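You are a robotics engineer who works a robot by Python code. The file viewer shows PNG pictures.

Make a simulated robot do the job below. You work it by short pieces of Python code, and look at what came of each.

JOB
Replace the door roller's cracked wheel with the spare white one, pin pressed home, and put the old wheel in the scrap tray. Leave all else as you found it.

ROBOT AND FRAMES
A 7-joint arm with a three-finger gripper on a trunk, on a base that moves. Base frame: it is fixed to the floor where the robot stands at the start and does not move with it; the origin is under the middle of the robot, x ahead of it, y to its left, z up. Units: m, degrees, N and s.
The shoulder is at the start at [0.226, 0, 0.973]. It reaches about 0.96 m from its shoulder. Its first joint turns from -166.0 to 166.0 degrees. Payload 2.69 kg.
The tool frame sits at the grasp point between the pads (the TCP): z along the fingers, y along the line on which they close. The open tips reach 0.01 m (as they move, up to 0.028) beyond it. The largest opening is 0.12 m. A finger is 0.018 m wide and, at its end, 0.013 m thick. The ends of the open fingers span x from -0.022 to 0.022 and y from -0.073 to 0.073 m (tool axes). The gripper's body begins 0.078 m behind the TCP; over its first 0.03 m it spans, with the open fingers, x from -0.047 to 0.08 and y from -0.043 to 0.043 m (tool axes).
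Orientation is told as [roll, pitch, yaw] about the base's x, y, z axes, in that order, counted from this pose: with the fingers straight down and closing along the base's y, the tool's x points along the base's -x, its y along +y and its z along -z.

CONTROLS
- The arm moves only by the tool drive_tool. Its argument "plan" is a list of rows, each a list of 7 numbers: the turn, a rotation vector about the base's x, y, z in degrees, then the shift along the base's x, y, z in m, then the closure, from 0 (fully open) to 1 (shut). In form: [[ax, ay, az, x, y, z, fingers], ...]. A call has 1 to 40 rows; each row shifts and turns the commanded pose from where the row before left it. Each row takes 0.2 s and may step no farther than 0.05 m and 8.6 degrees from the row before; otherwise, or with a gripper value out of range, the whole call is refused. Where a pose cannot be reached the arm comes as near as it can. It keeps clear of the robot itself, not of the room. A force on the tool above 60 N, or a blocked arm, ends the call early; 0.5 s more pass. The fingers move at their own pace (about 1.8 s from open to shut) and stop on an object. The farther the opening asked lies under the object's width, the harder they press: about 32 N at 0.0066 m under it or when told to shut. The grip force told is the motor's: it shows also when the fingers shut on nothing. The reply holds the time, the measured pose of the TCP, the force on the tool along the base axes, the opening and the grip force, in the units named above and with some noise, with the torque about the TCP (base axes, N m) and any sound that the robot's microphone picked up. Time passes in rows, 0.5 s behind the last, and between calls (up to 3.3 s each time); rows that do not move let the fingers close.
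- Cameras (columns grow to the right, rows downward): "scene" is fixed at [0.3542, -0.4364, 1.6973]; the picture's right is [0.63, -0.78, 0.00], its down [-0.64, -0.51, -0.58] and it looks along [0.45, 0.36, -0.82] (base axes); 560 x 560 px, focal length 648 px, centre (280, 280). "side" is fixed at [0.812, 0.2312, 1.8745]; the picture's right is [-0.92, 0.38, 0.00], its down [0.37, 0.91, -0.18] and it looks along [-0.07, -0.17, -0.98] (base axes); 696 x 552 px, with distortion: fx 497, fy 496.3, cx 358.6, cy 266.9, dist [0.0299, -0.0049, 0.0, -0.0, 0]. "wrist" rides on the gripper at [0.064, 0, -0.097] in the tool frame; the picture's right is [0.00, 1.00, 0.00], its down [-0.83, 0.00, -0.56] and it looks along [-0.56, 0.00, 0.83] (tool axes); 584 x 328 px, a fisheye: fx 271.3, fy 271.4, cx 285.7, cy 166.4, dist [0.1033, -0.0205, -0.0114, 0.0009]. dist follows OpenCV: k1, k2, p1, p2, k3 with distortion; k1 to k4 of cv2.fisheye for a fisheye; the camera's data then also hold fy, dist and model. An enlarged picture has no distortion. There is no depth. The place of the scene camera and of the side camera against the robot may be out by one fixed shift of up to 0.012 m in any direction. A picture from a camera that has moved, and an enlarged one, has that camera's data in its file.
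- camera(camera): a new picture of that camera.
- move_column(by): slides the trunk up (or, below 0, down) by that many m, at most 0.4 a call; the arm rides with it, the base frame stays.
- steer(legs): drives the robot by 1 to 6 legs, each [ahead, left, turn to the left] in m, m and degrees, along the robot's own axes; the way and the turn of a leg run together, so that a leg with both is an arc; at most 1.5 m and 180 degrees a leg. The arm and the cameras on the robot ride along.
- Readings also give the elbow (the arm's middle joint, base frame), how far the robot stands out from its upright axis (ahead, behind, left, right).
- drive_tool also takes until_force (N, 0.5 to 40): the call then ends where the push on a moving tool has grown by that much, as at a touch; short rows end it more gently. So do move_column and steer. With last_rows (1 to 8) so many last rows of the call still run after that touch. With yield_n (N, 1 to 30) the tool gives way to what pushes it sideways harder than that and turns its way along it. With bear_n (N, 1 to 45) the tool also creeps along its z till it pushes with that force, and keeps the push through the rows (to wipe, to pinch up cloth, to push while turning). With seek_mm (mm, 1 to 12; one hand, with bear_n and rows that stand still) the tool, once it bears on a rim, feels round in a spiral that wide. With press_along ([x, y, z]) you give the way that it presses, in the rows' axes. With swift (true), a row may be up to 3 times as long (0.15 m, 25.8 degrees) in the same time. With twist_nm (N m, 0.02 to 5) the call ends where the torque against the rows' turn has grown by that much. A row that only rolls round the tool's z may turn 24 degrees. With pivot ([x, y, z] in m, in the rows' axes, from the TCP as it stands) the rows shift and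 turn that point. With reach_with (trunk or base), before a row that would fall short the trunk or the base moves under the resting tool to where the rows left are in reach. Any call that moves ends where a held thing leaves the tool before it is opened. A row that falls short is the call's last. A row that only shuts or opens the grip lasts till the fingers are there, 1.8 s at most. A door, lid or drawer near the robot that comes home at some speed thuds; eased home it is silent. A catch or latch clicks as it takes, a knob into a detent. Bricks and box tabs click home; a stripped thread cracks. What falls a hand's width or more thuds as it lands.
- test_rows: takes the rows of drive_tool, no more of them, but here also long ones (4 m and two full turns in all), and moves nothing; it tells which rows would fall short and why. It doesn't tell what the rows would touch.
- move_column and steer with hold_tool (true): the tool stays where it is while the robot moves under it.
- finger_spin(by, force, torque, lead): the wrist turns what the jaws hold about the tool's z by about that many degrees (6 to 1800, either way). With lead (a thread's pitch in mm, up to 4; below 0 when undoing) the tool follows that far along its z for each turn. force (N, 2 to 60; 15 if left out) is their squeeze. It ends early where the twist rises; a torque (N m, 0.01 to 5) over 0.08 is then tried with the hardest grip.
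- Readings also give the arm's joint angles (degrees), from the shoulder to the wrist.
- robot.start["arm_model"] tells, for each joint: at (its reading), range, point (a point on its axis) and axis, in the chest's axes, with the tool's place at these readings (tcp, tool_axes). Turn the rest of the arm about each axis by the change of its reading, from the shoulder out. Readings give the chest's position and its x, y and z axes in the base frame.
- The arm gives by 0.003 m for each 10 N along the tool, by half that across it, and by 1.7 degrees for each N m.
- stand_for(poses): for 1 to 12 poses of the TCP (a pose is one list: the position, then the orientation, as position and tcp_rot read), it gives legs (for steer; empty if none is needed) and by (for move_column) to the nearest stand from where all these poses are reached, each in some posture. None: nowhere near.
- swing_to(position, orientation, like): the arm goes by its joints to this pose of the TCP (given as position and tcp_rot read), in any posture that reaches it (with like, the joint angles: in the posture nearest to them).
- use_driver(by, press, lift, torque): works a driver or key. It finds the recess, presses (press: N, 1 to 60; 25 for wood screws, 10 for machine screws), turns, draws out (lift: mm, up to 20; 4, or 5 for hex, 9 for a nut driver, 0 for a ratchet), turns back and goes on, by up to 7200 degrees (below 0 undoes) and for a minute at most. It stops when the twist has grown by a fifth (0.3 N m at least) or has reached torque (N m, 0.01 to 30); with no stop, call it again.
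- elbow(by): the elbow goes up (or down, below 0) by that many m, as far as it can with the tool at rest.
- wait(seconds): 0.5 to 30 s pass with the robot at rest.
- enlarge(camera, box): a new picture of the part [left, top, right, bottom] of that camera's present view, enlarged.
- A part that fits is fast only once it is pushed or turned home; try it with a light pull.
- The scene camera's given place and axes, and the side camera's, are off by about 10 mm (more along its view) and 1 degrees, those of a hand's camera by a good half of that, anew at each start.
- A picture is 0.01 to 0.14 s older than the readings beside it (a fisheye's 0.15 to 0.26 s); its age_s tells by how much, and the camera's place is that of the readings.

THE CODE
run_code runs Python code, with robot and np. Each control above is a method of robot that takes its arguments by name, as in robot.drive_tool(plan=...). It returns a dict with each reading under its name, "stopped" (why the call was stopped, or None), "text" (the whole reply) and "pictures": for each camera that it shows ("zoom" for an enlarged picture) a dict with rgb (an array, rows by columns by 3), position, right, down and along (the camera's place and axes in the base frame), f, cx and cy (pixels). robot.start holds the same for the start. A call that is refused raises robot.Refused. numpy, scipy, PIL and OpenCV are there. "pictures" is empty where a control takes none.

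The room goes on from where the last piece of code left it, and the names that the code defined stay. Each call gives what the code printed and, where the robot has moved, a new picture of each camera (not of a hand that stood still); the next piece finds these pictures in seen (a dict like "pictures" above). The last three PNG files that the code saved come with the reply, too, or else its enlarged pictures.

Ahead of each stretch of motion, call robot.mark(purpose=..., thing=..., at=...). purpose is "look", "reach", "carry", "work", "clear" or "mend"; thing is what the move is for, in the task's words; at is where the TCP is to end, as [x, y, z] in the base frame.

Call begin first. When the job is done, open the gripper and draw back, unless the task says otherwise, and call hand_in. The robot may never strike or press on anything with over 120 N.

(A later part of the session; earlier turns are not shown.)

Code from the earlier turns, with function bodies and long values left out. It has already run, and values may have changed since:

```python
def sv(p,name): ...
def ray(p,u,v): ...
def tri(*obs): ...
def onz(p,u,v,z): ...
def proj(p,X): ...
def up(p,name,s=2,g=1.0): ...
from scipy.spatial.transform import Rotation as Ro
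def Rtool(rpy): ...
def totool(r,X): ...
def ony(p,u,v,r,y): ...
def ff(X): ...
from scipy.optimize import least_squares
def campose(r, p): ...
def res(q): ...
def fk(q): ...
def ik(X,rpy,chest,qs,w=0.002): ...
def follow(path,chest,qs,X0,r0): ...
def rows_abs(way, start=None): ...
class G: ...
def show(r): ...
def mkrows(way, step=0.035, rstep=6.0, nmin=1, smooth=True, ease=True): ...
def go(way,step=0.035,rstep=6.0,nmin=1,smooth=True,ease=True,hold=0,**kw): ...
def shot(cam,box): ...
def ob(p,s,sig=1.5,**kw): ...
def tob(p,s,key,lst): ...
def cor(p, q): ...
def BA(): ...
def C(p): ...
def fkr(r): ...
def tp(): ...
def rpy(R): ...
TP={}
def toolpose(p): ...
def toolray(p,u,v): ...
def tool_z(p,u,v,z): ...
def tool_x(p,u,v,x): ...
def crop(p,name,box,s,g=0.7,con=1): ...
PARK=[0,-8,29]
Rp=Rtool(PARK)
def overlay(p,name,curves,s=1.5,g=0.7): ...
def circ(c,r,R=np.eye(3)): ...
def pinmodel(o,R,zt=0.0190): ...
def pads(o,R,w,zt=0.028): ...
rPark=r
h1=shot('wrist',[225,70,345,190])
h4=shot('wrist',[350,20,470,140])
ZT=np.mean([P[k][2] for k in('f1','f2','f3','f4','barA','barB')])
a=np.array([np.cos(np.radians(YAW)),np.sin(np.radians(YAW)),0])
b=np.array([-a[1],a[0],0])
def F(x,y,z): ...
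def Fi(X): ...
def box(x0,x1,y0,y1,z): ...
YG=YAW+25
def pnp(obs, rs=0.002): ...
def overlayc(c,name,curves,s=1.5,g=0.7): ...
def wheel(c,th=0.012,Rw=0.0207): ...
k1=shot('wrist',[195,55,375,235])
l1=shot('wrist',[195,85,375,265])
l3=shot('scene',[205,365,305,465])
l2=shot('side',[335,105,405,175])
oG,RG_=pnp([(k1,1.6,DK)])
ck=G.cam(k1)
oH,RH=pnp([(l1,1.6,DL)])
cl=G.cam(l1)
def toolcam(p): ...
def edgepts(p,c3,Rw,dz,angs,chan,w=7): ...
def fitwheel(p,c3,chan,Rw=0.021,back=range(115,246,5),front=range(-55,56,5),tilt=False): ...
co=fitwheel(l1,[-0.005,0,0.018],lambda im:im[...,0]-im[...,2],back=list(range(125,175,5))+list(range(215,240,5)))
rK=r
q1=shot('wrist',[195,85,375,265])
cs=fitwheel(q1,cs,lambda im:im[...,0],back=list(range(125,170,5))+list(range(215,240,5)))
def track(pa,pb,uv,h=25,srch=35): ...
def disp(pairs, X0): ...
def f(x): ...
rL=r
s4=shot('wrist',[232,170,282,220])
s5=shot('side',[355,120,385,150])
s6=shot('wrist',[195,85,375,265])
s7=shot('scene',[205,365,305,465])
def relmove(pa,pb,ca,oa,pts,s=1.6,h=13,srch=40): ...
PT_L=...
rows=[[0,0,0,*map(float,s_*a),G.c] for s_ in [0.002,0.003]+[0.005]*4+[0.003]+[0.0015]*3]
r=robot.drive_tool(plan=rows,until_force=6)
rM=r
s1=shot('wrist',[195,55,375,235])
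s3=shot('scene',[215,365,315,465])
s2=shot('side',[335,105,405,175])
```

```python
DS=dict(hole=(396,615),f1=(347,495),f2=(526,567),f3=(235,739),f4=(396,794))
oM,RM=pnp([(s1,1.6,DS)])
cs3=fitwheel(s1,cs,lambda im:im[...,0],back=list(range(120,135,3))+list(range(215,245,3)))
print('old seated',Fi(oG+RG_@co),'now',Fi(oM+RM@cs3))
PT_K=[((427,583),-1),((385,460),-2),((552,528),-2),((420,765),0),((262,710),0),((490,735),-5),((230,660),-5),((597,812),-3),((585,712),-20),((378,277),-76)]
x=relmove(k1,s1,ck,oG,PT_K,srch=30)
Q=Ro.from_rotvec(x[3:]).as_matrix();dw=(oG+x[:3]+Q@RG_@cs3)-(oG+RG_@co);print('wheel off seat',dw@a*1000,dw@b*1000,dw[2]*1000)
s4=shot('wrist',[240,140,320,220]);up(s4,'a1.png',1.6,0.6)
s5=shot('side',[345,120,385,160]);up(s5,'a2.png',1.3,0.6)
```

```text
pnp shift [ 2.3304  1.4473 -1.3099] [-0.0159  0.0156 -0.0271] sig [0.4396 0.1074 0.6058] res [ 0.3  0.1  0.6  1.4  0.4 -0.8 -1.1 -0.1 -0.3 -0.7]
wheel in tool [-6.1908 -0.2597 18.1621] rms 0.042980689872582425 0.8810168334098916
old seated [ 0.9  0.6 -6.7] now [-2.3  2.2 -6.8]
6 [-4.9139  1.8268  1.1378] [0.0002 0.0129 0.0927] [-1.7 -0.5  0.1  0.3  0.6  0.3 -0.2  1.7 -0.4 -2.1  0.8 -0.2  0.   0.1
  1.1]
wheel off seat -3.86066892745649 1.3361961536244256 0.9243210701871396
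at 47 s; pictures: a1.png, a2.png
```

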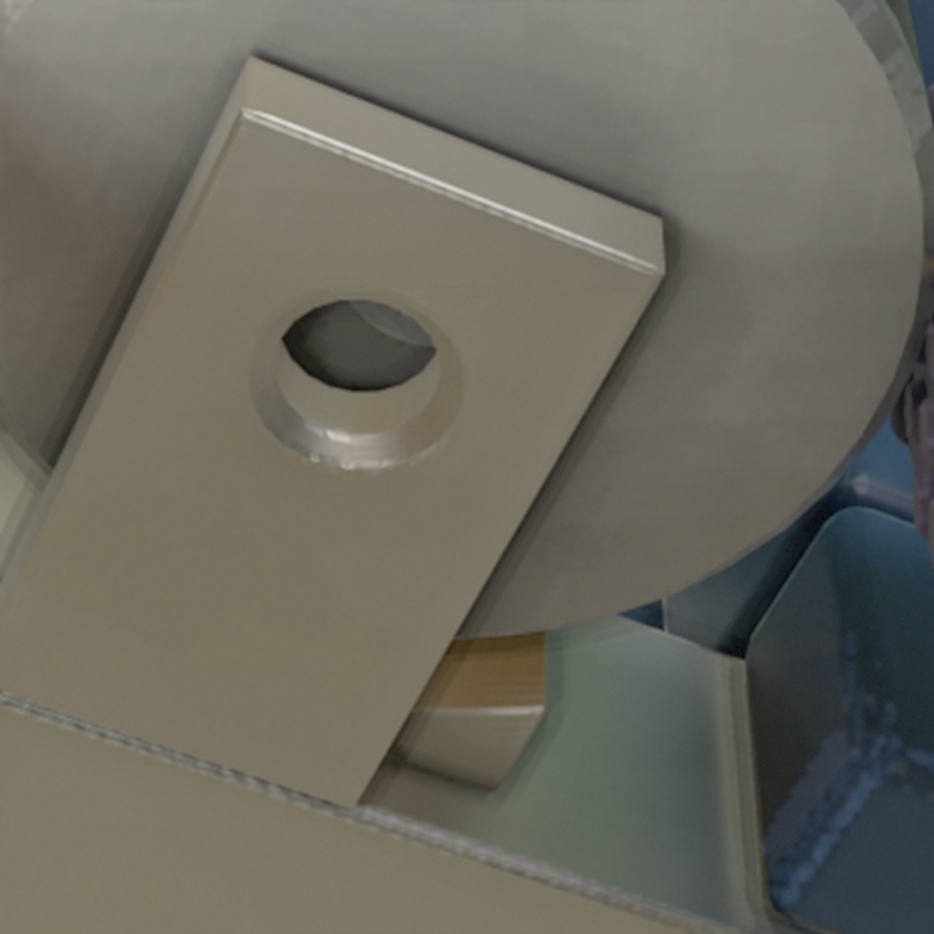

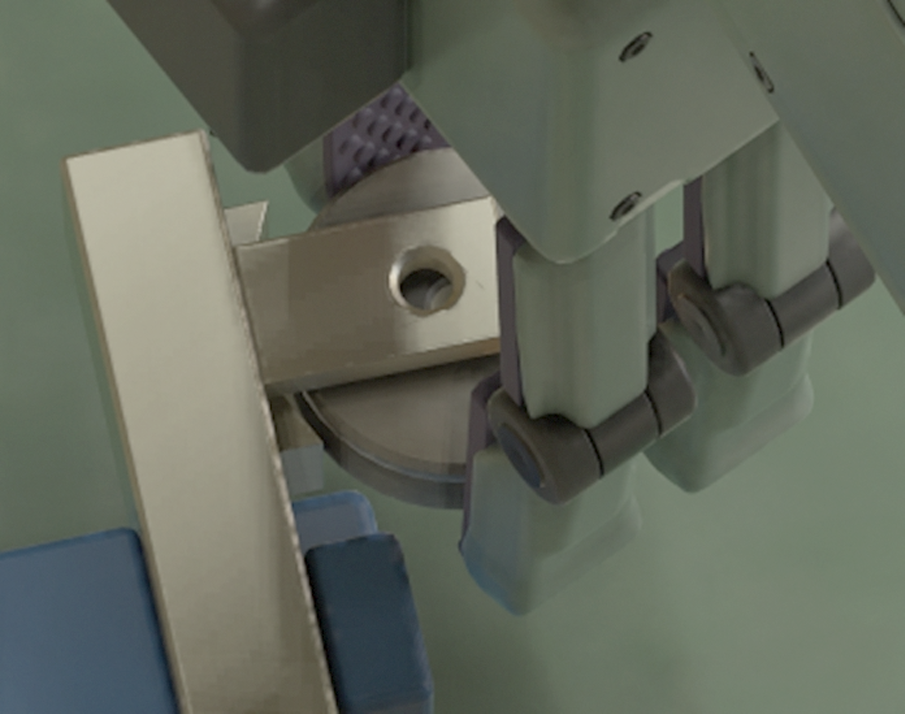

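```python
dv=0.0037*a-0.00145*b
rows=[[0,0,0,*map(float,dv/4),G.c]]*4+[[0,0,0,0,0,0,G.c]]*3
r=robot.drive_tool(plan=rows);G.r=r;G.X=np.array(r['position']);show(r);rN=r
s1=shot('wrist',[195,55,375,235]);s4=shot('wrist',[240,130,320,210]);s3=shot('scene',[235,385,295,445])
TP[rN['time']]=toolpose(s1)
up(s1,'a1.png',1.6,0.7);up(s4,'a2.png',1.6,0.6);up(s3,'a3.png',1.5,0.7)
cs3=fitwheel(s1,cs,lambda im:im[...,0],back=list(range(120,135,3))+list(range(215,245,3)))
x=relmove(k1,s1,ck,oG,PT_K,srch=22)
Q=Ro.from_rotvec(x[3:]).as_matrix();dw=(oG+x[:3]+Q@RG_@cs3)-(oG+RG_@co);print('wheel off seat',dw@a*1000,dw@b*1000,dw[2]*1000)
```

```text
{'stopped': None, 'time': 48.8, 'position': [0.6208, -0.2107, 0.8985], 'tcp_rot': [0.1, 0.0, 14.8], 'ft_force': [-0.6, 1.6, 3.1], 'ft_torque': [0.01, -0.01, -0.03], 'width': 0.0416, 'gripper_force': 18.7, 'joint angles': [-30.2, 110.1, 79.4, 108.9, 67.6, 93.1, 84.0], 'elbow': [0.5354, 0.14, 1.1026], 'chest position': [0.1256, -0.0, 0.9719]}
wheel in tool [-6.7993 -0.2296 19.6918] rms 0.05416413561512047 0.6602735986543546
10 [-2.0501 -1.0355  0.8259] [ 0.0771 -0.0073  0.0591] [-0.1 -0.7 -4.1  0.   0.1  0.3 -0.1  0.1  1.4  1.3 -1.6  2.1 -1.  -0.4
  0.3 -0.4  0.3 -0.5  0.4  2.7  0.9 -0.1  0.7]
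wheel off seat 0.010401553882622391 -0.653133858254133 -0.912730254649996
at 49 s; pictures: scene, wrist, side, a1.png, a2.png, a3.png
```

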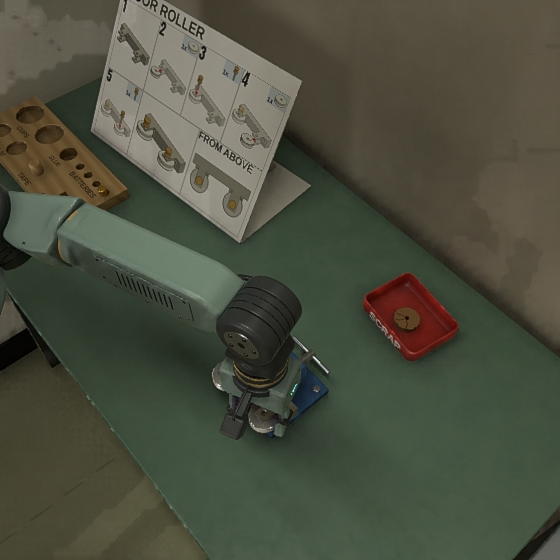

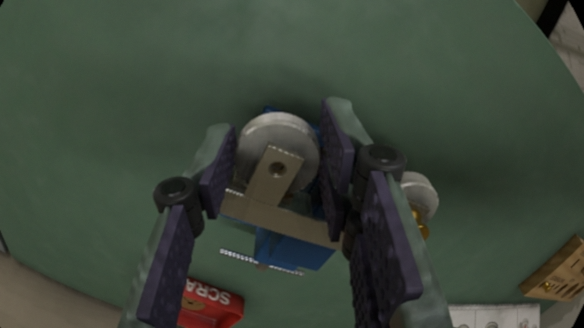

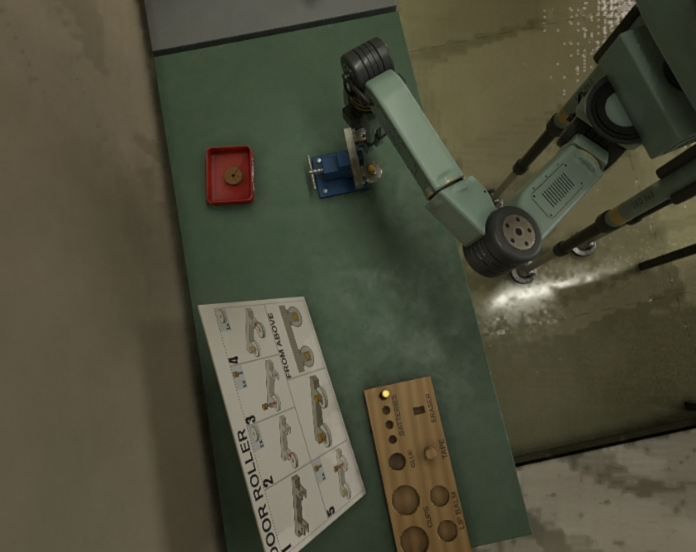

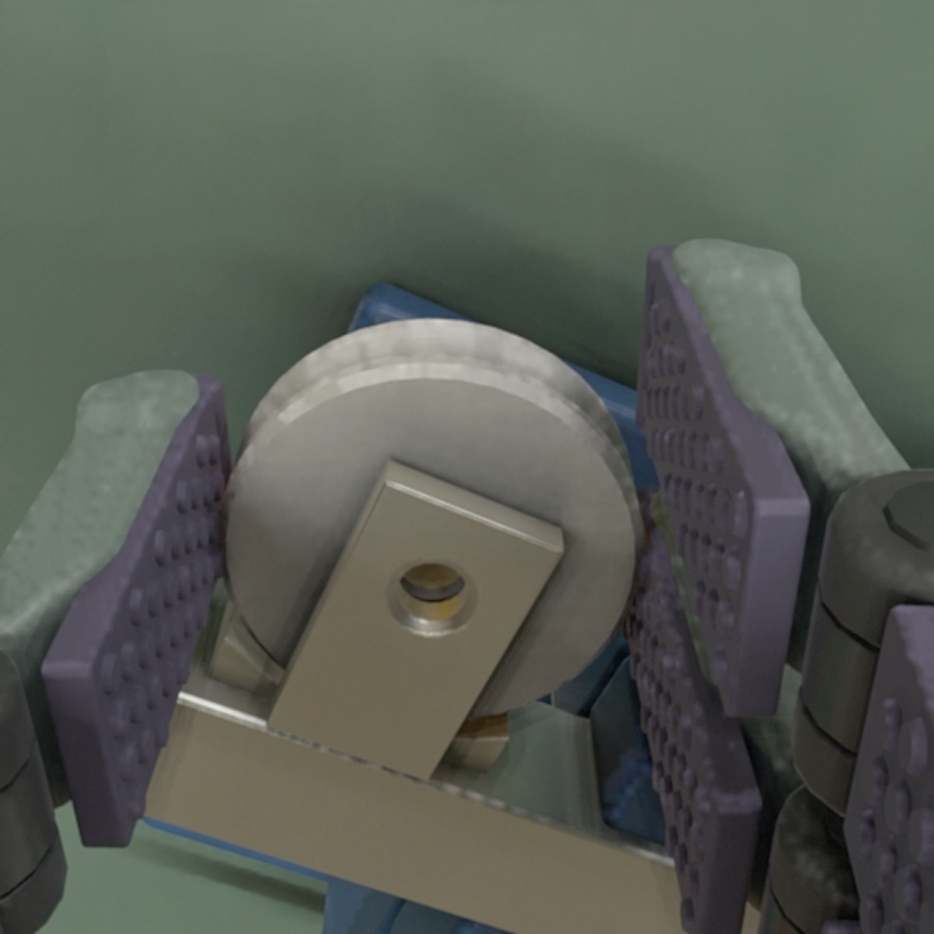

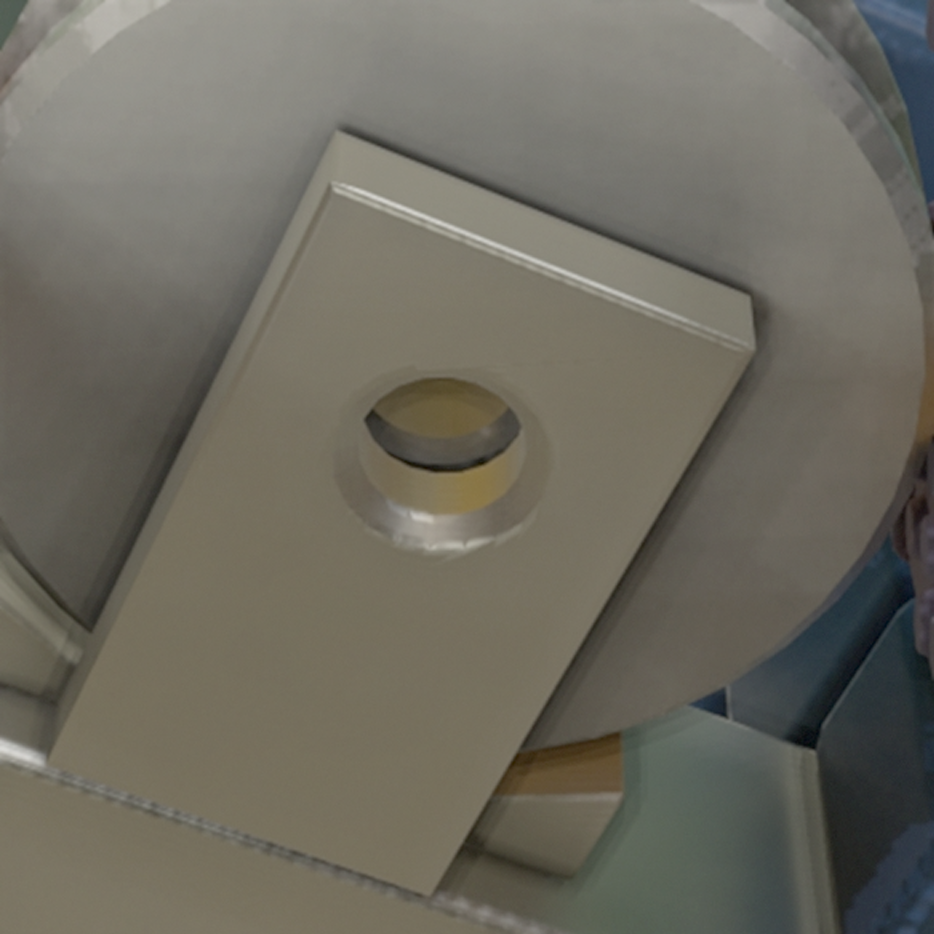

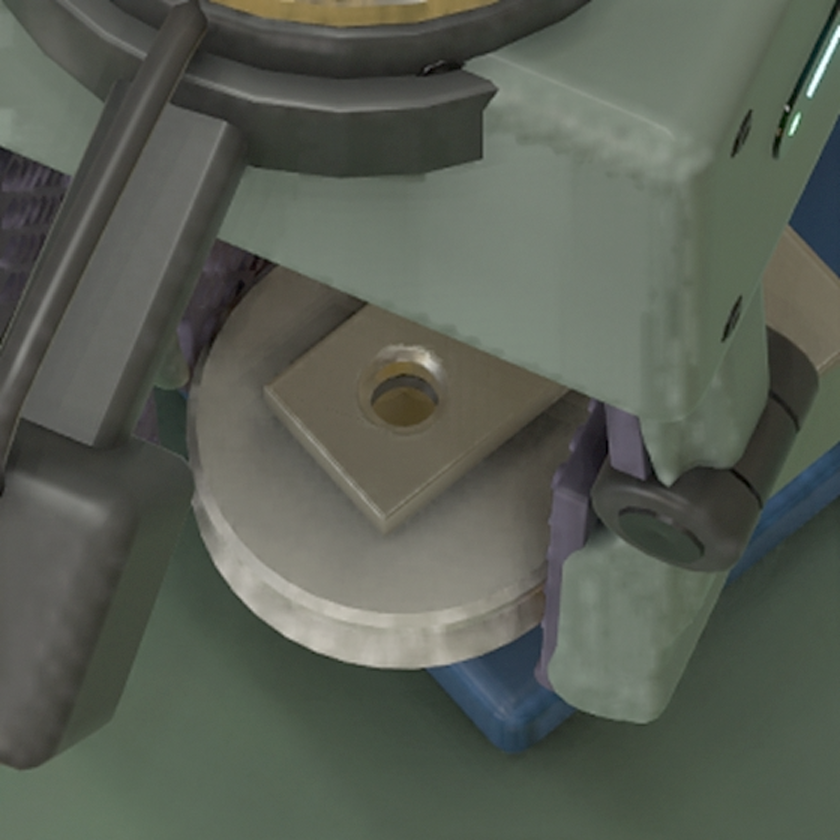

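```python
robot.mark(purpose='clear',thing='spare white wheel',at=list(map(float,G.X)))
r=robot.drive_tool(plan=[[0,0,0,0,0,0,0.595]]);G.c=0.595;G.r=r;show(r);G.X=np.array(r['position'])
s1=shot('wrist',[195,55,375,235]);s4=shot('wrist',[240,130,320,210])
up(s1,'a1.png',1.6,0.7);up(s4,'a2.png',1.6,0.6)
t1=shot('scene',[85,170,125,210]);t2=shot('side',[370,380,402,410]);up(t2,'a3.png',1,0.7)
```

```text
{'stopped': None, 'time': 49.7, 'position': [0.6205, -0.2109, 0.8975], 'tcp_rot': [0.1, 0.0, 14.8], 'ft_force': [0.5, -0.6, -0.3], 'ft_torque': [0.03, -0.02, -0.01], 'width': 0.0489, 'gripper_force': 0.1, 'joint angles': [-30.2, 110.0, 79.4, 109.0, 67.7, 93.0, 84.0], 'elbow': [0.5354, 0.14, 1.1026], 'chest position': [0.1257, -0.0001, 0.9719]}
at 50 s; pictures: scene, wrist, side, a1.png, a2.png, a3.png
```

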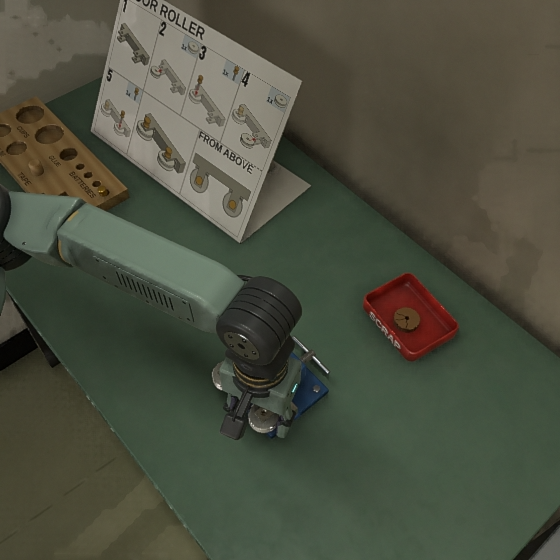

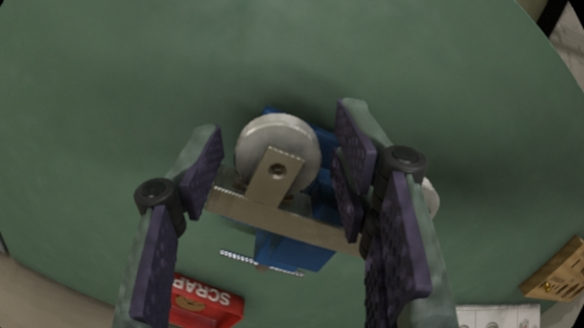

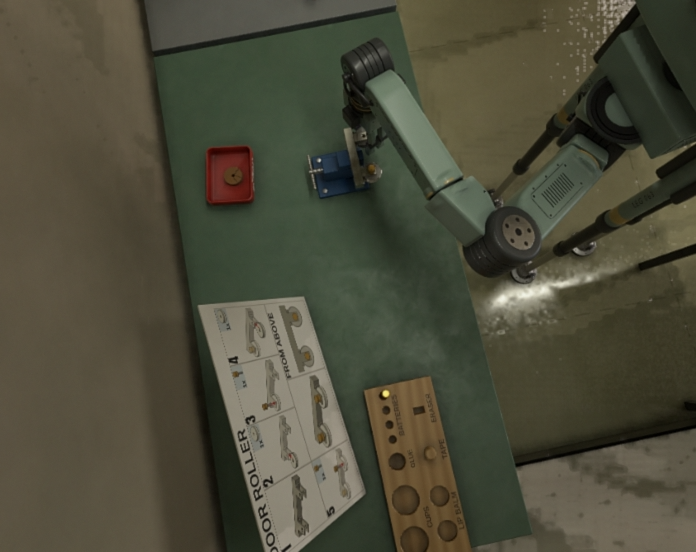

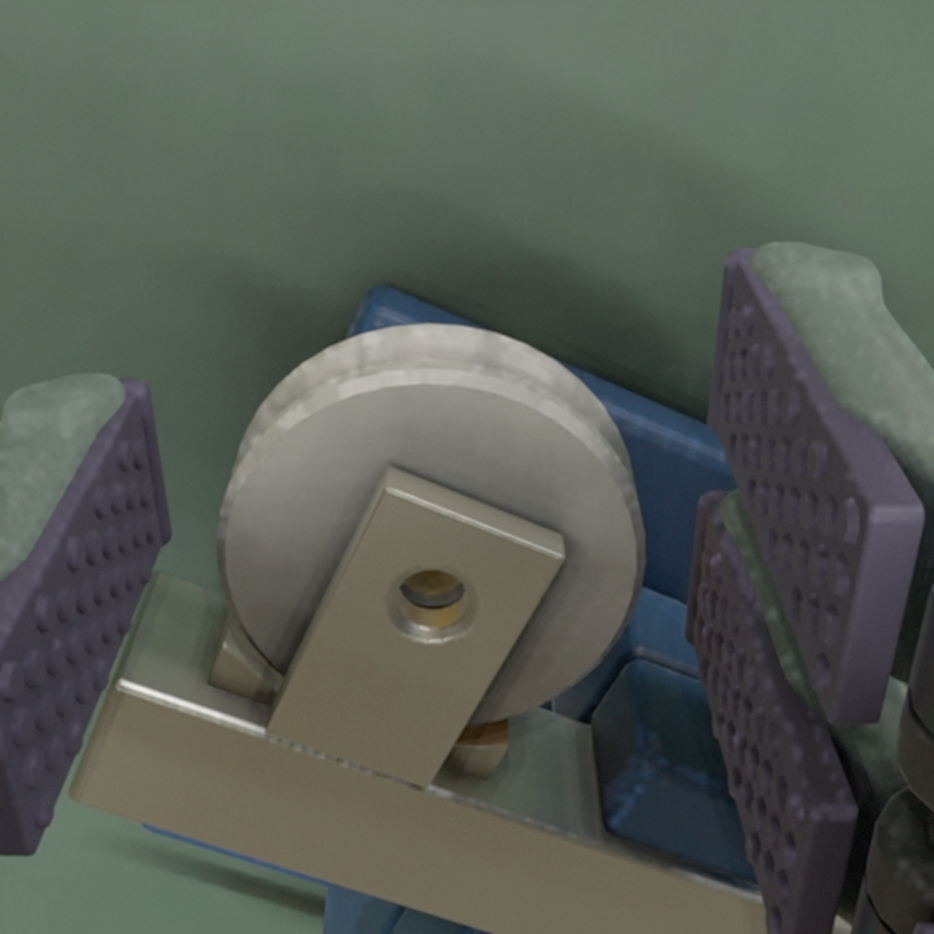

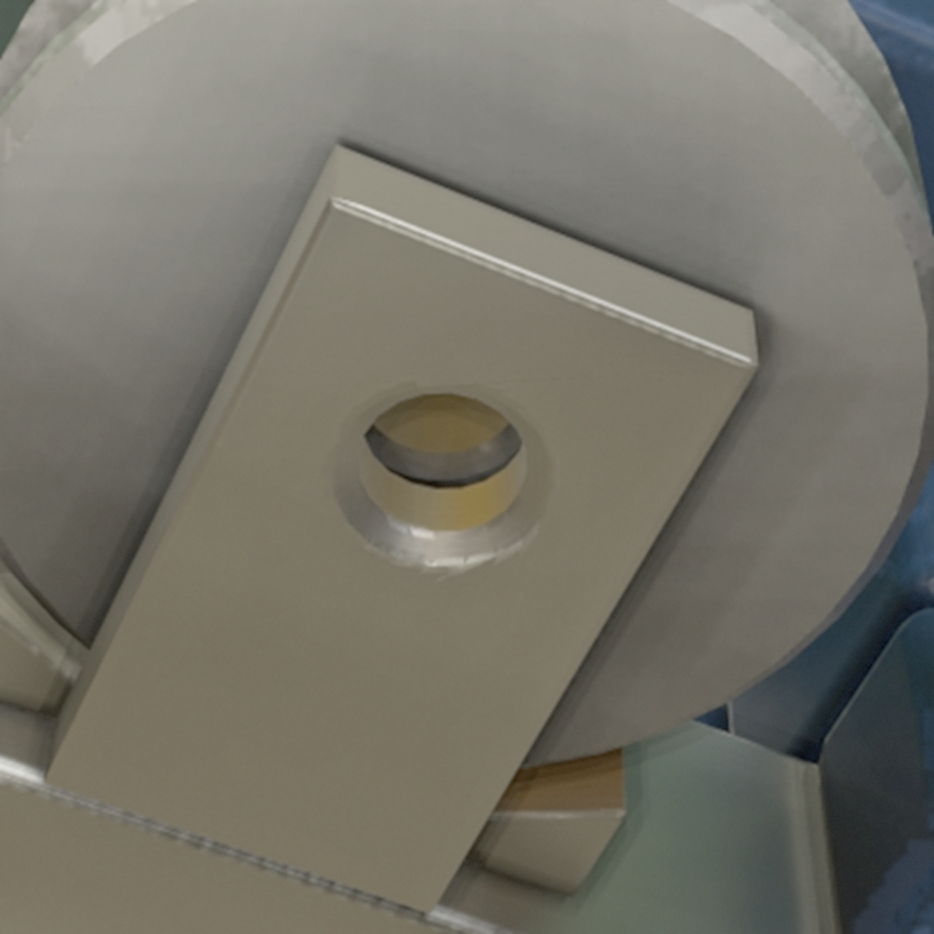

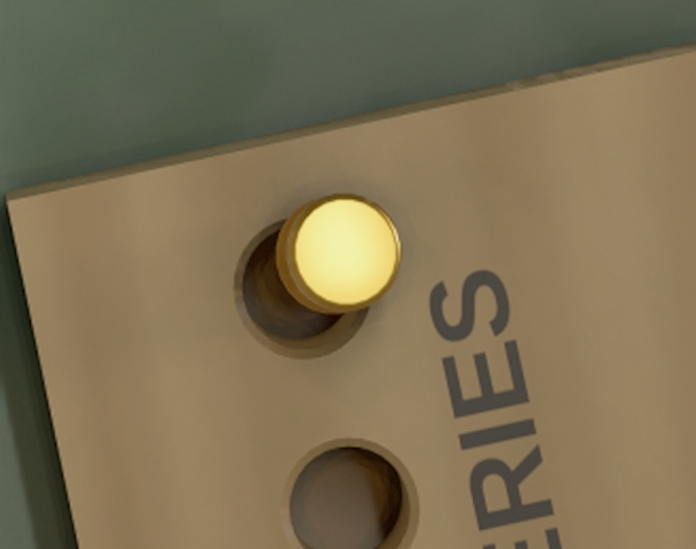

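```python
XK=np.array(rPark['position'])
way=[(G.X+[0,0,0.032],[0,0,YG],0.6),([0.635,-0.15,0.96],[0,-1,17],0.64),([0.745,0.19,0.935],[0,-6,26],0.75),(XK-0.021*Rp[:,2],PARK,0.76)]
rows=mkrows(way,step=0.038)[0];t=robot.test_rows(plan=rows)['text'];print(len(rows),t)
print(np.round(G.X+np.cumsum(np.array(rows)[:,3:6],0),3))
```

```text
20 every row is in reach
[[ 0.62  -0.211  0.912]
 [ 0.621 -0.21   0.934]
 [ 0.627 -0.184  0.952]
 [ 0.635 -0.149  0.96 ]
 [ 0.643 -0.119  0.96 ]
 [ 0.652 -0.089  0.959]
 [ 0.662 -0.059  0.958]
 [ 0.672 -0.027  0.957]
 [ 0.682  0.004  0.955]
 [ 0.692  0.035  0.952]
 [ 0.703  0.066  0.95 ]
 [ 0.713  0.097  0.947]
 [ 0.724  0.128  0.943]
 [ 0.734  0.158  0.94 ]
 [ 0.744  0.187  0.935]
 [ 0.754  0.216  0.928]
 [ 0.763  0.244  0.916]
 [ 0.772  0.271  0.9  ]
 [ 0.78   0.293  0.886]
 [ 0.784  0.303  0.879]]
at 50 s; pictures: scene, wrist, side
```

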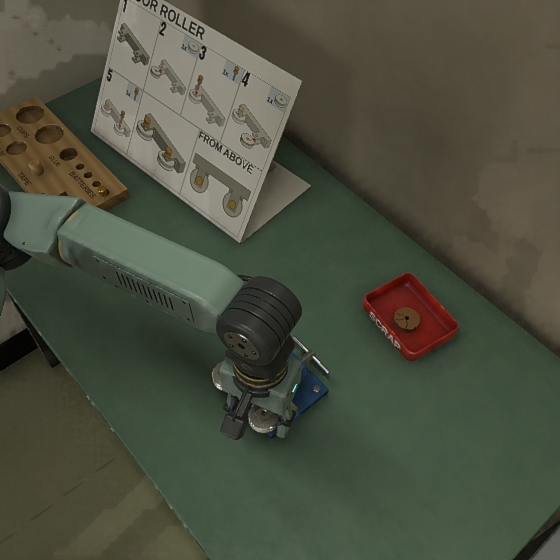

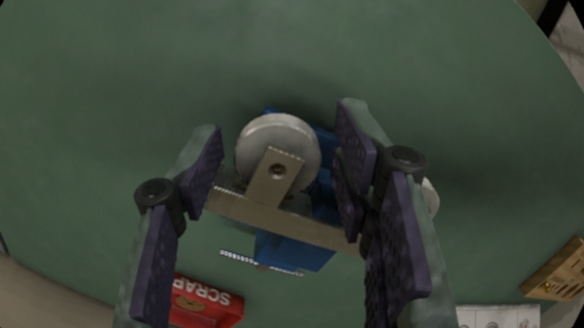

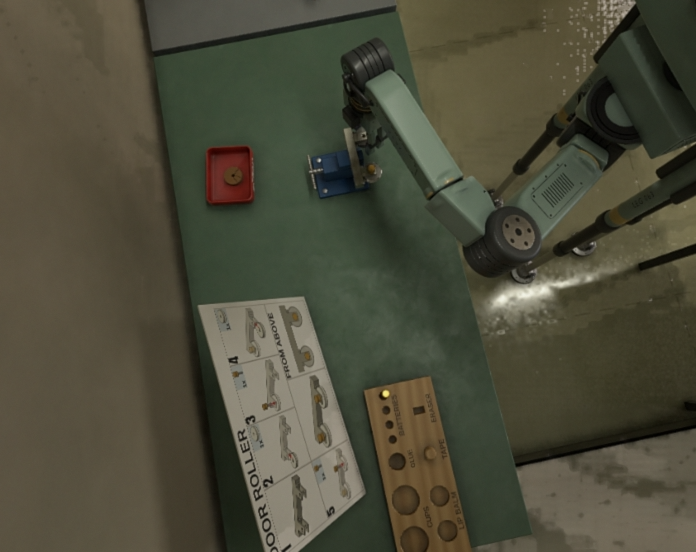

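```python
way[0]=(way[0][0],way[0][1],0.595)
rows,X,R,c=mkrows(way,step=0.038)
for i,row in enumerate(rows): row[6]=0.595 if i<4 else 0.76
rows+=[[0,0,0,0,0,0,0.76]]*2
robot.mark(purpose='reach',thing='pin',at=list(map(float,XK)))
r=robot.drive_tool(plan=rows);G.X,G.R,G.c,G.r=X,R,0.76,r;show(r);rO=r
u1=shot('wrist',[225,70,345,190]);u3=shot('scene',[75,155,135,215]);u4=shot('wrist',[350,20,470,140])
TP[rO['time']]=toolpose(u1)
up(u1,'a1.png',1.5,0.7);up(u3,'a3.png',1.5,0.7);up(u4,'a2.png',1.5,0.7)
print(fkr(r),toolpose(u1)[0],rpy(toolpose(u1)[1]))
```

```text
{'stopped': None, 'time': 54.1, 'position': [0.7844, 0.3052, 0.8782], 'tcp_rot': [0.2, -7.7, 28.9], 'ft_force': [0.3, 0.0, 0.3], 'ft_torque': [0.03, 0.01, -0.02], 'width': 0.0287, 'gripper_force': 0.1, 'joint angles': [-65.5, 99.2, 80.2, 73.1, 88.8, 95.9, 142.8], 'elbow': [0.406, 0.3075, 1.0326], 'chest position': [0.1254, -0.0002, 0.9701]}
(array([0.784 , 0.3033, 0.8787]), array([ 0.1487, -7.7611, 28.9203])) [0.783  0.3018 0.878 ] [ 0.2827 -7.8096 29.0622]
at 54 s; pictures: scene, wrist, side, a1.png, a3.png, a2.png
```

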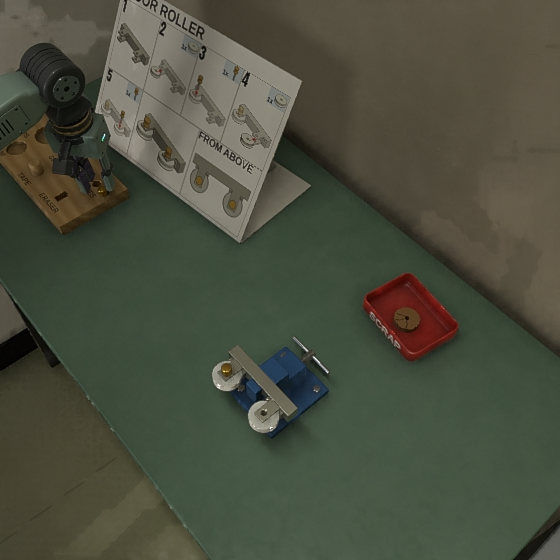

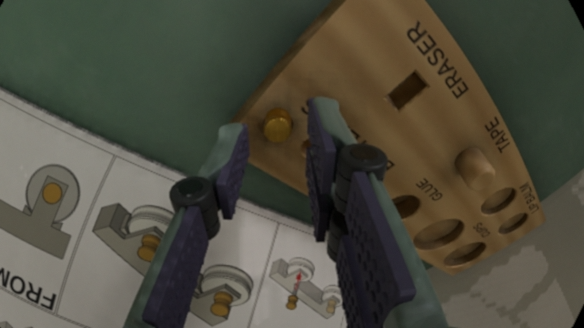

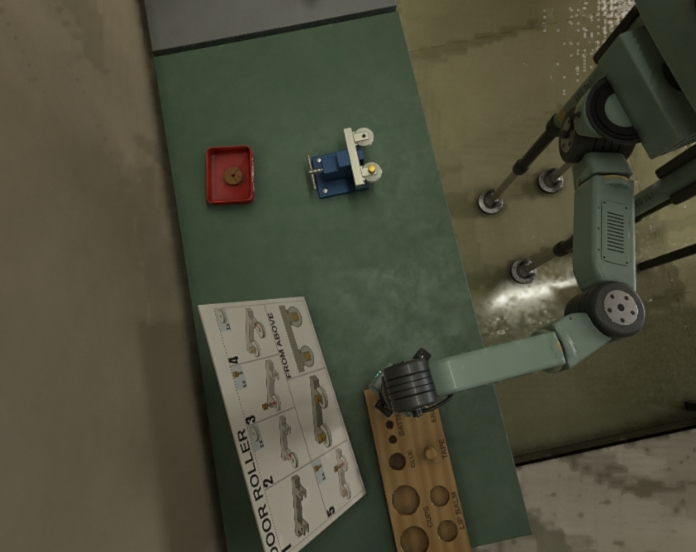

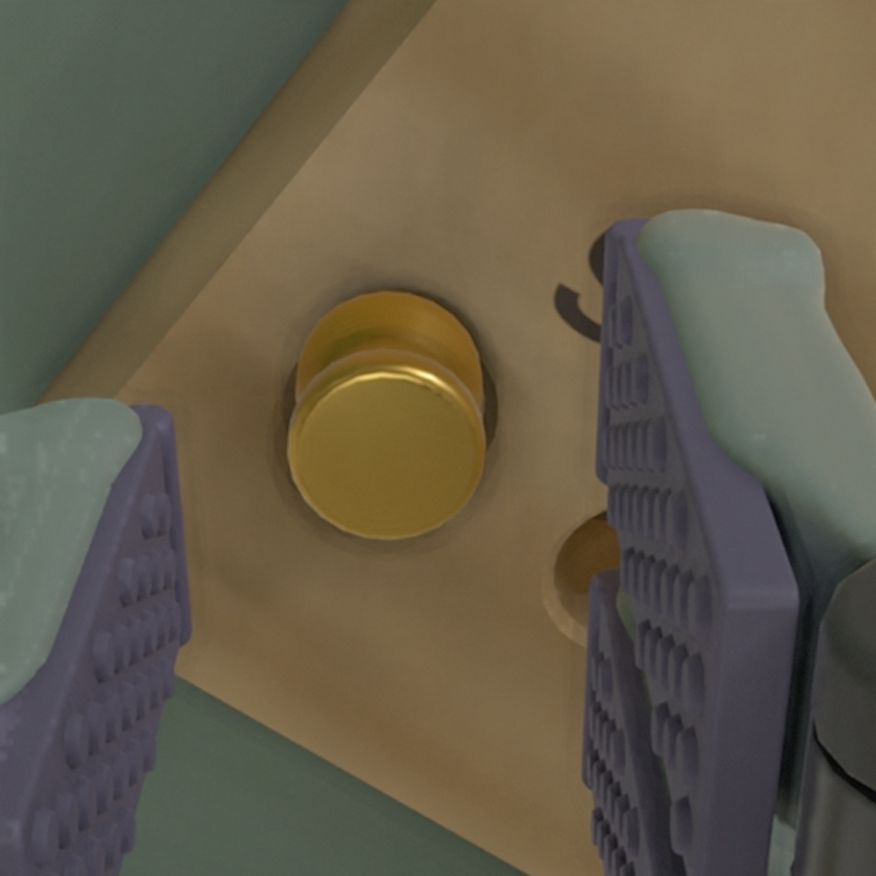

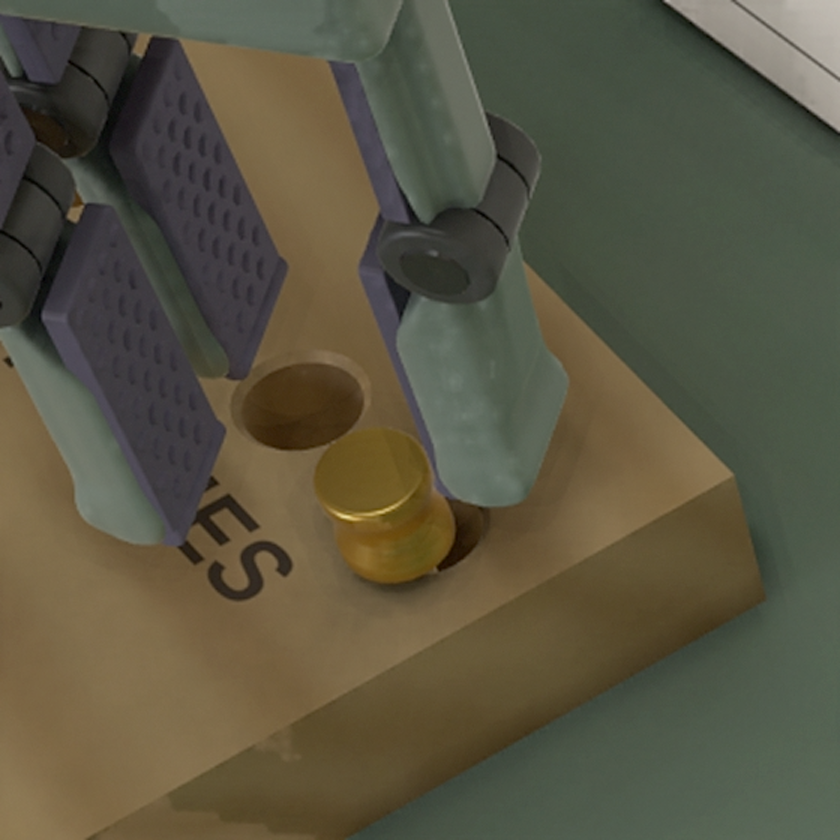

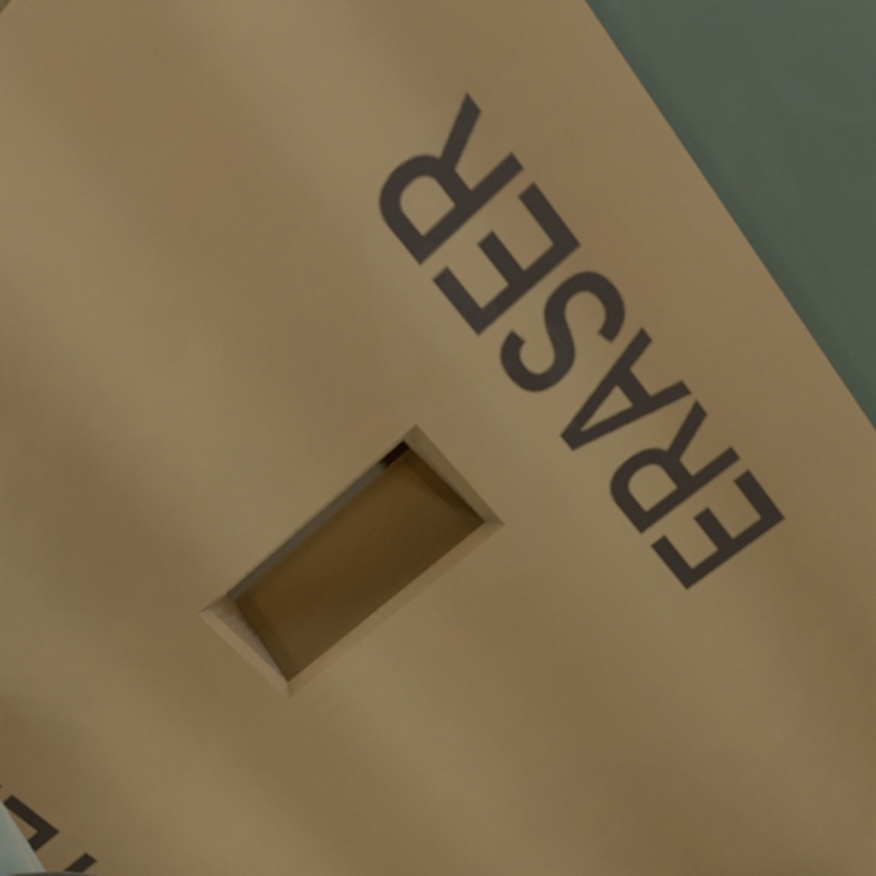

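```python
def fitcirc(p,c3,Rw,dz,angs,chan,w=5):
    tc=toolcam(p);c3=np.array(c3,float)
    for it in range(2):
        E=edgepts(p,c3,Rw,dz,list(angs),chan,w-2*it)
        def f(x):
            o=[]
            for uv,dz_,t in E:
                oo,d=ray(tc,*uv);X=oo+d*(x[2]+dz_-oo[2])/d[2];o.append((np.hypot(*(X[:2]-x[:2]))-Rw)*1000)
            return o
        s=least_squares(f,c3,x_scale=0.001,loss='soft_l1',f_scale=0.03);c3=s.x
    print('circle in tool',c3*1000,np.median(np.abs(s.fun)),np.max(np.abs(s.fun)));return c3
yel=lambda im:im[...,1]-im[...,2]
pa=fitcirc(h1,[0,0.0003,0.019],0.007,0.0007,range(80,281,8),yel)
pb=fitcirc(u1,tool_z(u1,386/1.5,454/1.5,0.039),0.007,0.0007,range(80,281,8),yel)
print(pb-pa,tool_z(u1,386/1.5,454/1.5,0.039),tool_z(h1,392/1.5,595/1.5,0.019))
oa,Ra=toolpose(h1);ob_,Rb=toolpose(u1);print(Rb.T@(oa+Ra@pa-ob_),Rb.T@(np.array(rPark['position'])-rO['position']),Rb.T@(fkr(rPark)[0]-fkr(rO)[0]))
o2,R2=pnp([(u4,1.5,dict(e1=(289,697),e2=(199,613),e3=(416,424)))])
up(h4,'a2.png',1.5,0.7)
```

```text
circle in tool [ 3.5264  0.6023 12.2923] 0.024006343888010543 0.14258905897952118
circle in tool [ 3.7587 -0.2713 31.8032] 0.01728749443458957 0.08792307145159048
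[ 0.0002 -0.0009  0.0195] [ 0.0003 -0.0005  0.039 ] [-0.0001  0.0005  0.019 ]
[ 0.0034 -0.0004  0.0325] [ 0.0014 -0.0014  0.0197] [-0.0011 -0.0003  0.0204]
pnp shift [-0.0572  1.3001 -0.86  ] [-0.0024  0.0128 -0.0147] sig [0.2339 0.599  0.9046] res [-0.  -0.5 -0.4 -0.1  0.5  0.5]
at 54 s; pictures: a2.png
```

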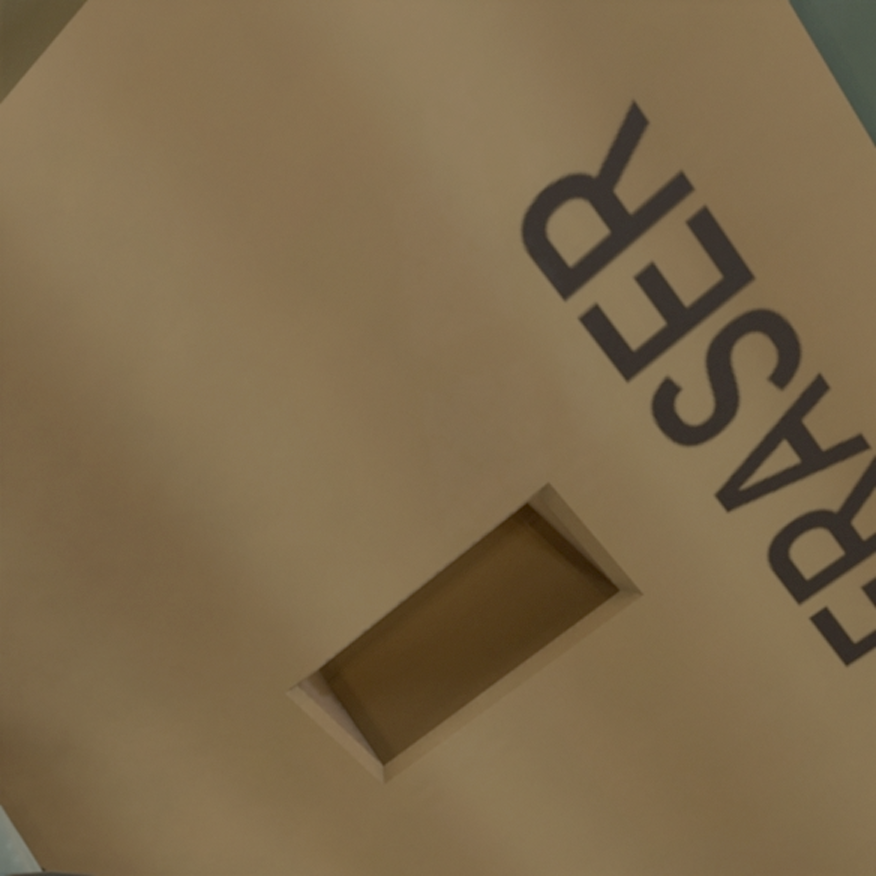

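```python
X=G.X+Rb@np.array([0.0,-0.0008,0.0217])
r=go([(X,None,None)],step=0.007,hold=2)
v1=shot('wrist',[225,70,345,190])
pc=fitcirc(v1,[0,0.0003,0.018],0.00745,0.0007,range(80,281,8),yel);pa=fitcirc(h1,[0,0.0003,0.019],0.00745,0.0007,range(80,281,8),yel)
if abs(pc[0]-pa[0])<0.0012 and abs(pc[1])<0.0015:
    r=robot.drive_tool(plan=[[0,0,0,0,0,0,1.0],[0,0,0,0,0,0,1.0],[0,0,0,0,0,0,1.0]]);G.c=1.0;G.r=r;show(r)
    v1=shot('wrist',[225,70,345,190])
v3=shot('scene',[75,155,135,215])
up(v1,'a1.png',1.5,0.7);up(v3,'a3.png',1.5,0.7)
```

```text
{'stopped': None, 'time': 55.4, 'position': [0.7874, 0.3058, 0.8566], 'tcp_rot': [0.2, -7.7, 28.9], 'ft_force': [0.1, -0.4, 0.2], 'ft_torque': [-0.02, 0.0, -0.04], 'width': 0.0287, 'gripper_force': 0.0, 'joint angles': [-65.6, 97.6, 81.5, 73.8, 90.0, 94.2, 142.5], 'elbow': [0.4063, 0.3099, 1.0226], 'chest position': [0.1254, -0.0002, 0.9701]}
cmd [0.7865 0.3041 0.8578]
circle in tool [-0.5974  0.393  18.7406] 0.013560940332788332 0.15226688330332358
circle in tool [-0.4228  0.3488 18.9471] 0.020746663881370756 0.09797856450166187
{'stopped': None, 'time': 56.8, 'position': [0.7873, 0.3059, 0.8568], 'tcp_rot': [0.2, -7.7, 28.9], 'ft_force': [-0.2, -0.3, 0.3], 'ft_torque': [0.01, 0.02, 0.02], 'width': 0.0127, 'gripper_force': 32.0, 'joint angles': [-65.6, 97.6, 81.5, 73.8, 89.9, 94.2, 142.5], 'elbow': [0.4063, 0.3099, 1.0226], 'chest position': [0.1254, -0.0002, 0.9701]}
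at 57 s; pictures: scene, wrist, side, a1.png, a3.png
```

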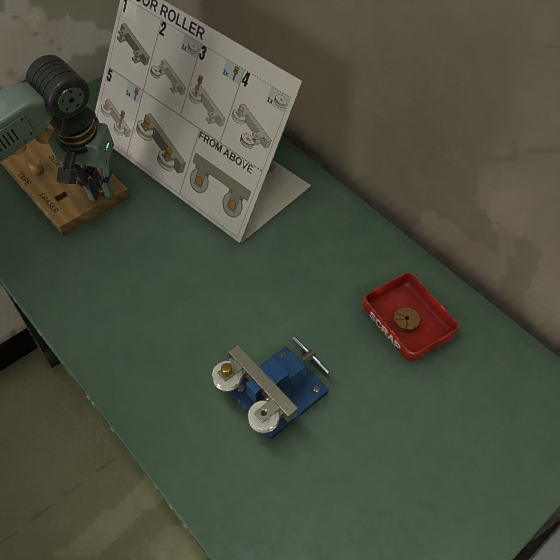

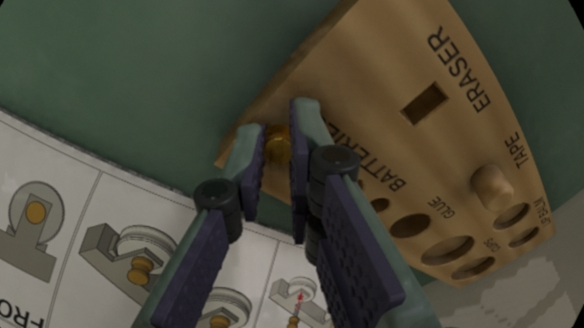

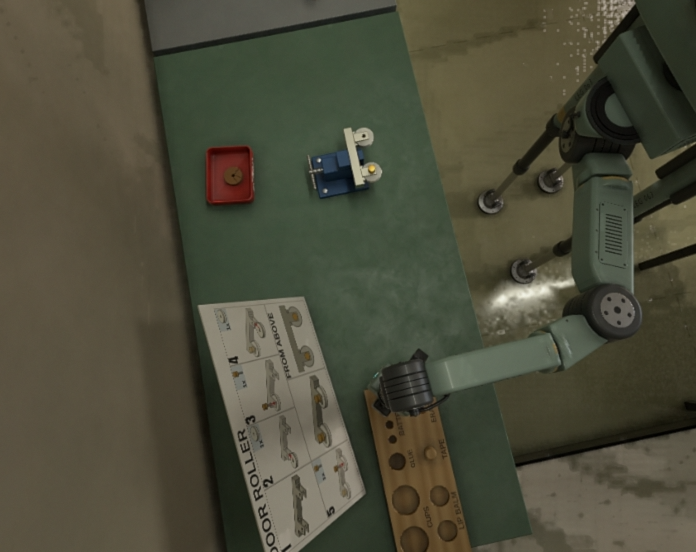

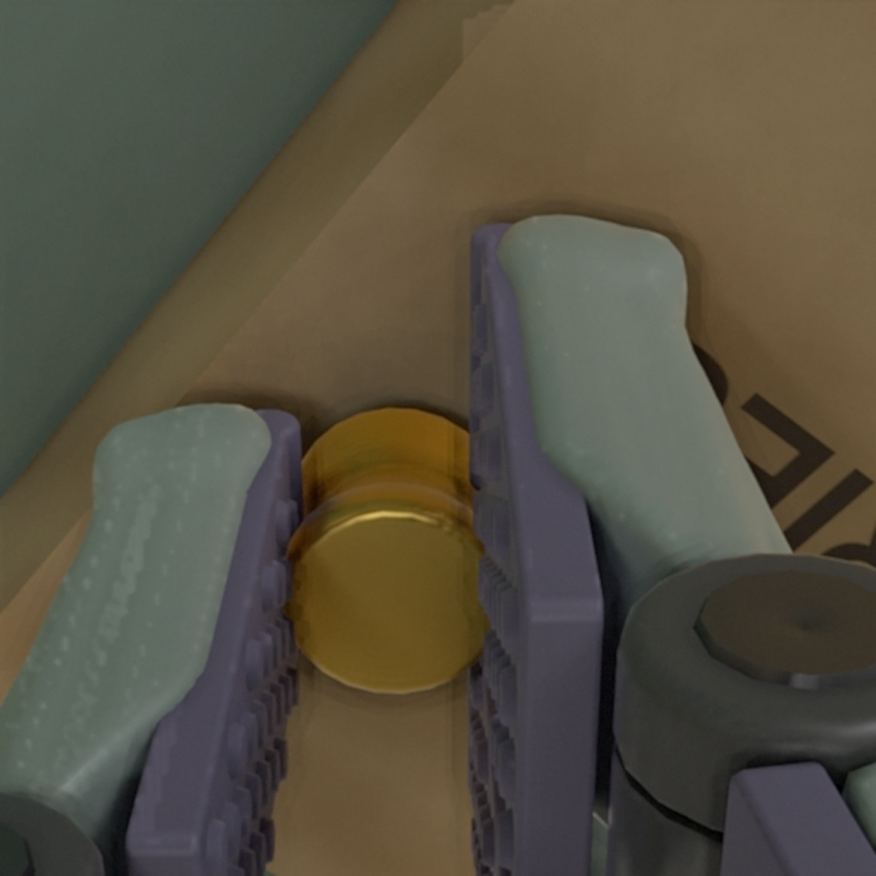

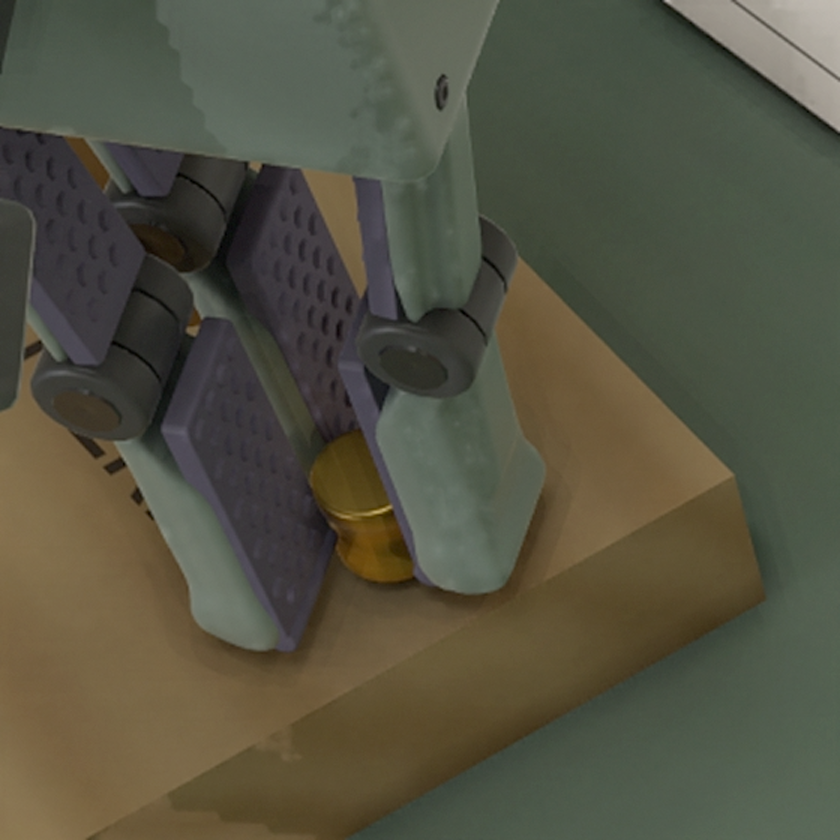

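```python
G.X=np.array(G.r['position']);G.R=Rtool(G.r['tcp_rot'])
XC=np.array([0.6283,-0.2085,0.953])
way=[(G.X+[0,0,0.034],None,None),([0.74,0.19,0.955],[0,-6,21],None),([0.645,-0.14,0.985],[0,0,-7],None),(XC,[0,0.1,-10.2],None)]
rows=mkrows(way,step=0.038)[0];t=robot.test_rows(plan=rows)['text'];print(len(rows),t)
print(np.round(G.X+np.cumsum(np.array(rows)[:,3:6],0),3))
if t.startswith('every'):
    robot.mark(purpose='carry',thing='pin to the fork',at=list(map(float,XC)))
    r=go(way,step=0.038,hold=3);rP=r
    w1=shot('wrist',[225,60,345,180]);w4=shot('wrist',[255,85,305,135]);w2=shot('side',[330,90,400,160]);w3=shot('scene',[220,360,310,450])
    TP[rP['time']]=toolpose(w1)
    up(w1,'a1.png',1.5,0.7);up(w4,'a2.png',1.5,0.7);up(w2,'a3.png',1.3,0.7)
    print(fkr(r),toolpose(w1)[0],rpy(toolpose(w1)[1]))
```

```text
20 every row is in reach
[[ 0.787  0.306  0.871]
 [ 0.787  0.306  0.894]
 [ 0.781  0.292  0.914]
 [ 0.769  0.264  0.932]
 [ 0.755  0.229  0.945]
 [ 0.742  0.195  0.954]
 [ 0.732  0.166  0.959]
 [ 0.722  0.137  0.964]
 [ 0.713  0.106  0.968]
 [ 0.703  0.074  0.972]
 [ 0.694  0.043  0.975]
 [ 0.685  0.01   0.978]
 [ 0.676 -0.022  0.981]
 [ 0.668 -0.053  0.983]
 [ 0.659 -0.085  0.984]
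 [ 0.651 -0.116  0.985]
 [ 0.644 -0.146  0.985]
 [ 0.636 -0.174  0.974]
 [ 0.631 -0.197  0.96 ]
 [ 0.628 -0.209  0.953]]
{'stopped': None, 'time': 61.5, 'position': [0.6284, -0.2103, 0.9543], 'tcp_rot': [-0.2, -0.3, -9.7], 'ft_force': [-0.1, -0.6, 0.4], 'ft_torque': [0.04, -0.02, 0.03], 'width': 0.0127, 'gripper_force': 31.6, 'joint angles': [-29.0, 111.5, 73.6, 103.1, 65.1, 99.7, 110.3], 'elbow': [0.5341, 0.1307, 1.1118], 'chest position': [0.1254, -0.0002, 0.9701]}
cmd [ 0.6283 -0.2085  0.953 ]
(array([ 0.6281, -0.2103,  0.9528]), array([-0.1975, -0.1951, -9.7306])) [ 0.6271 -0.2099  0.9532] [-0.1402 -0.2707 -9.6254]
at 62 s; pictures: scene, wrist, side, a1.png, a2.png, a3.png
```

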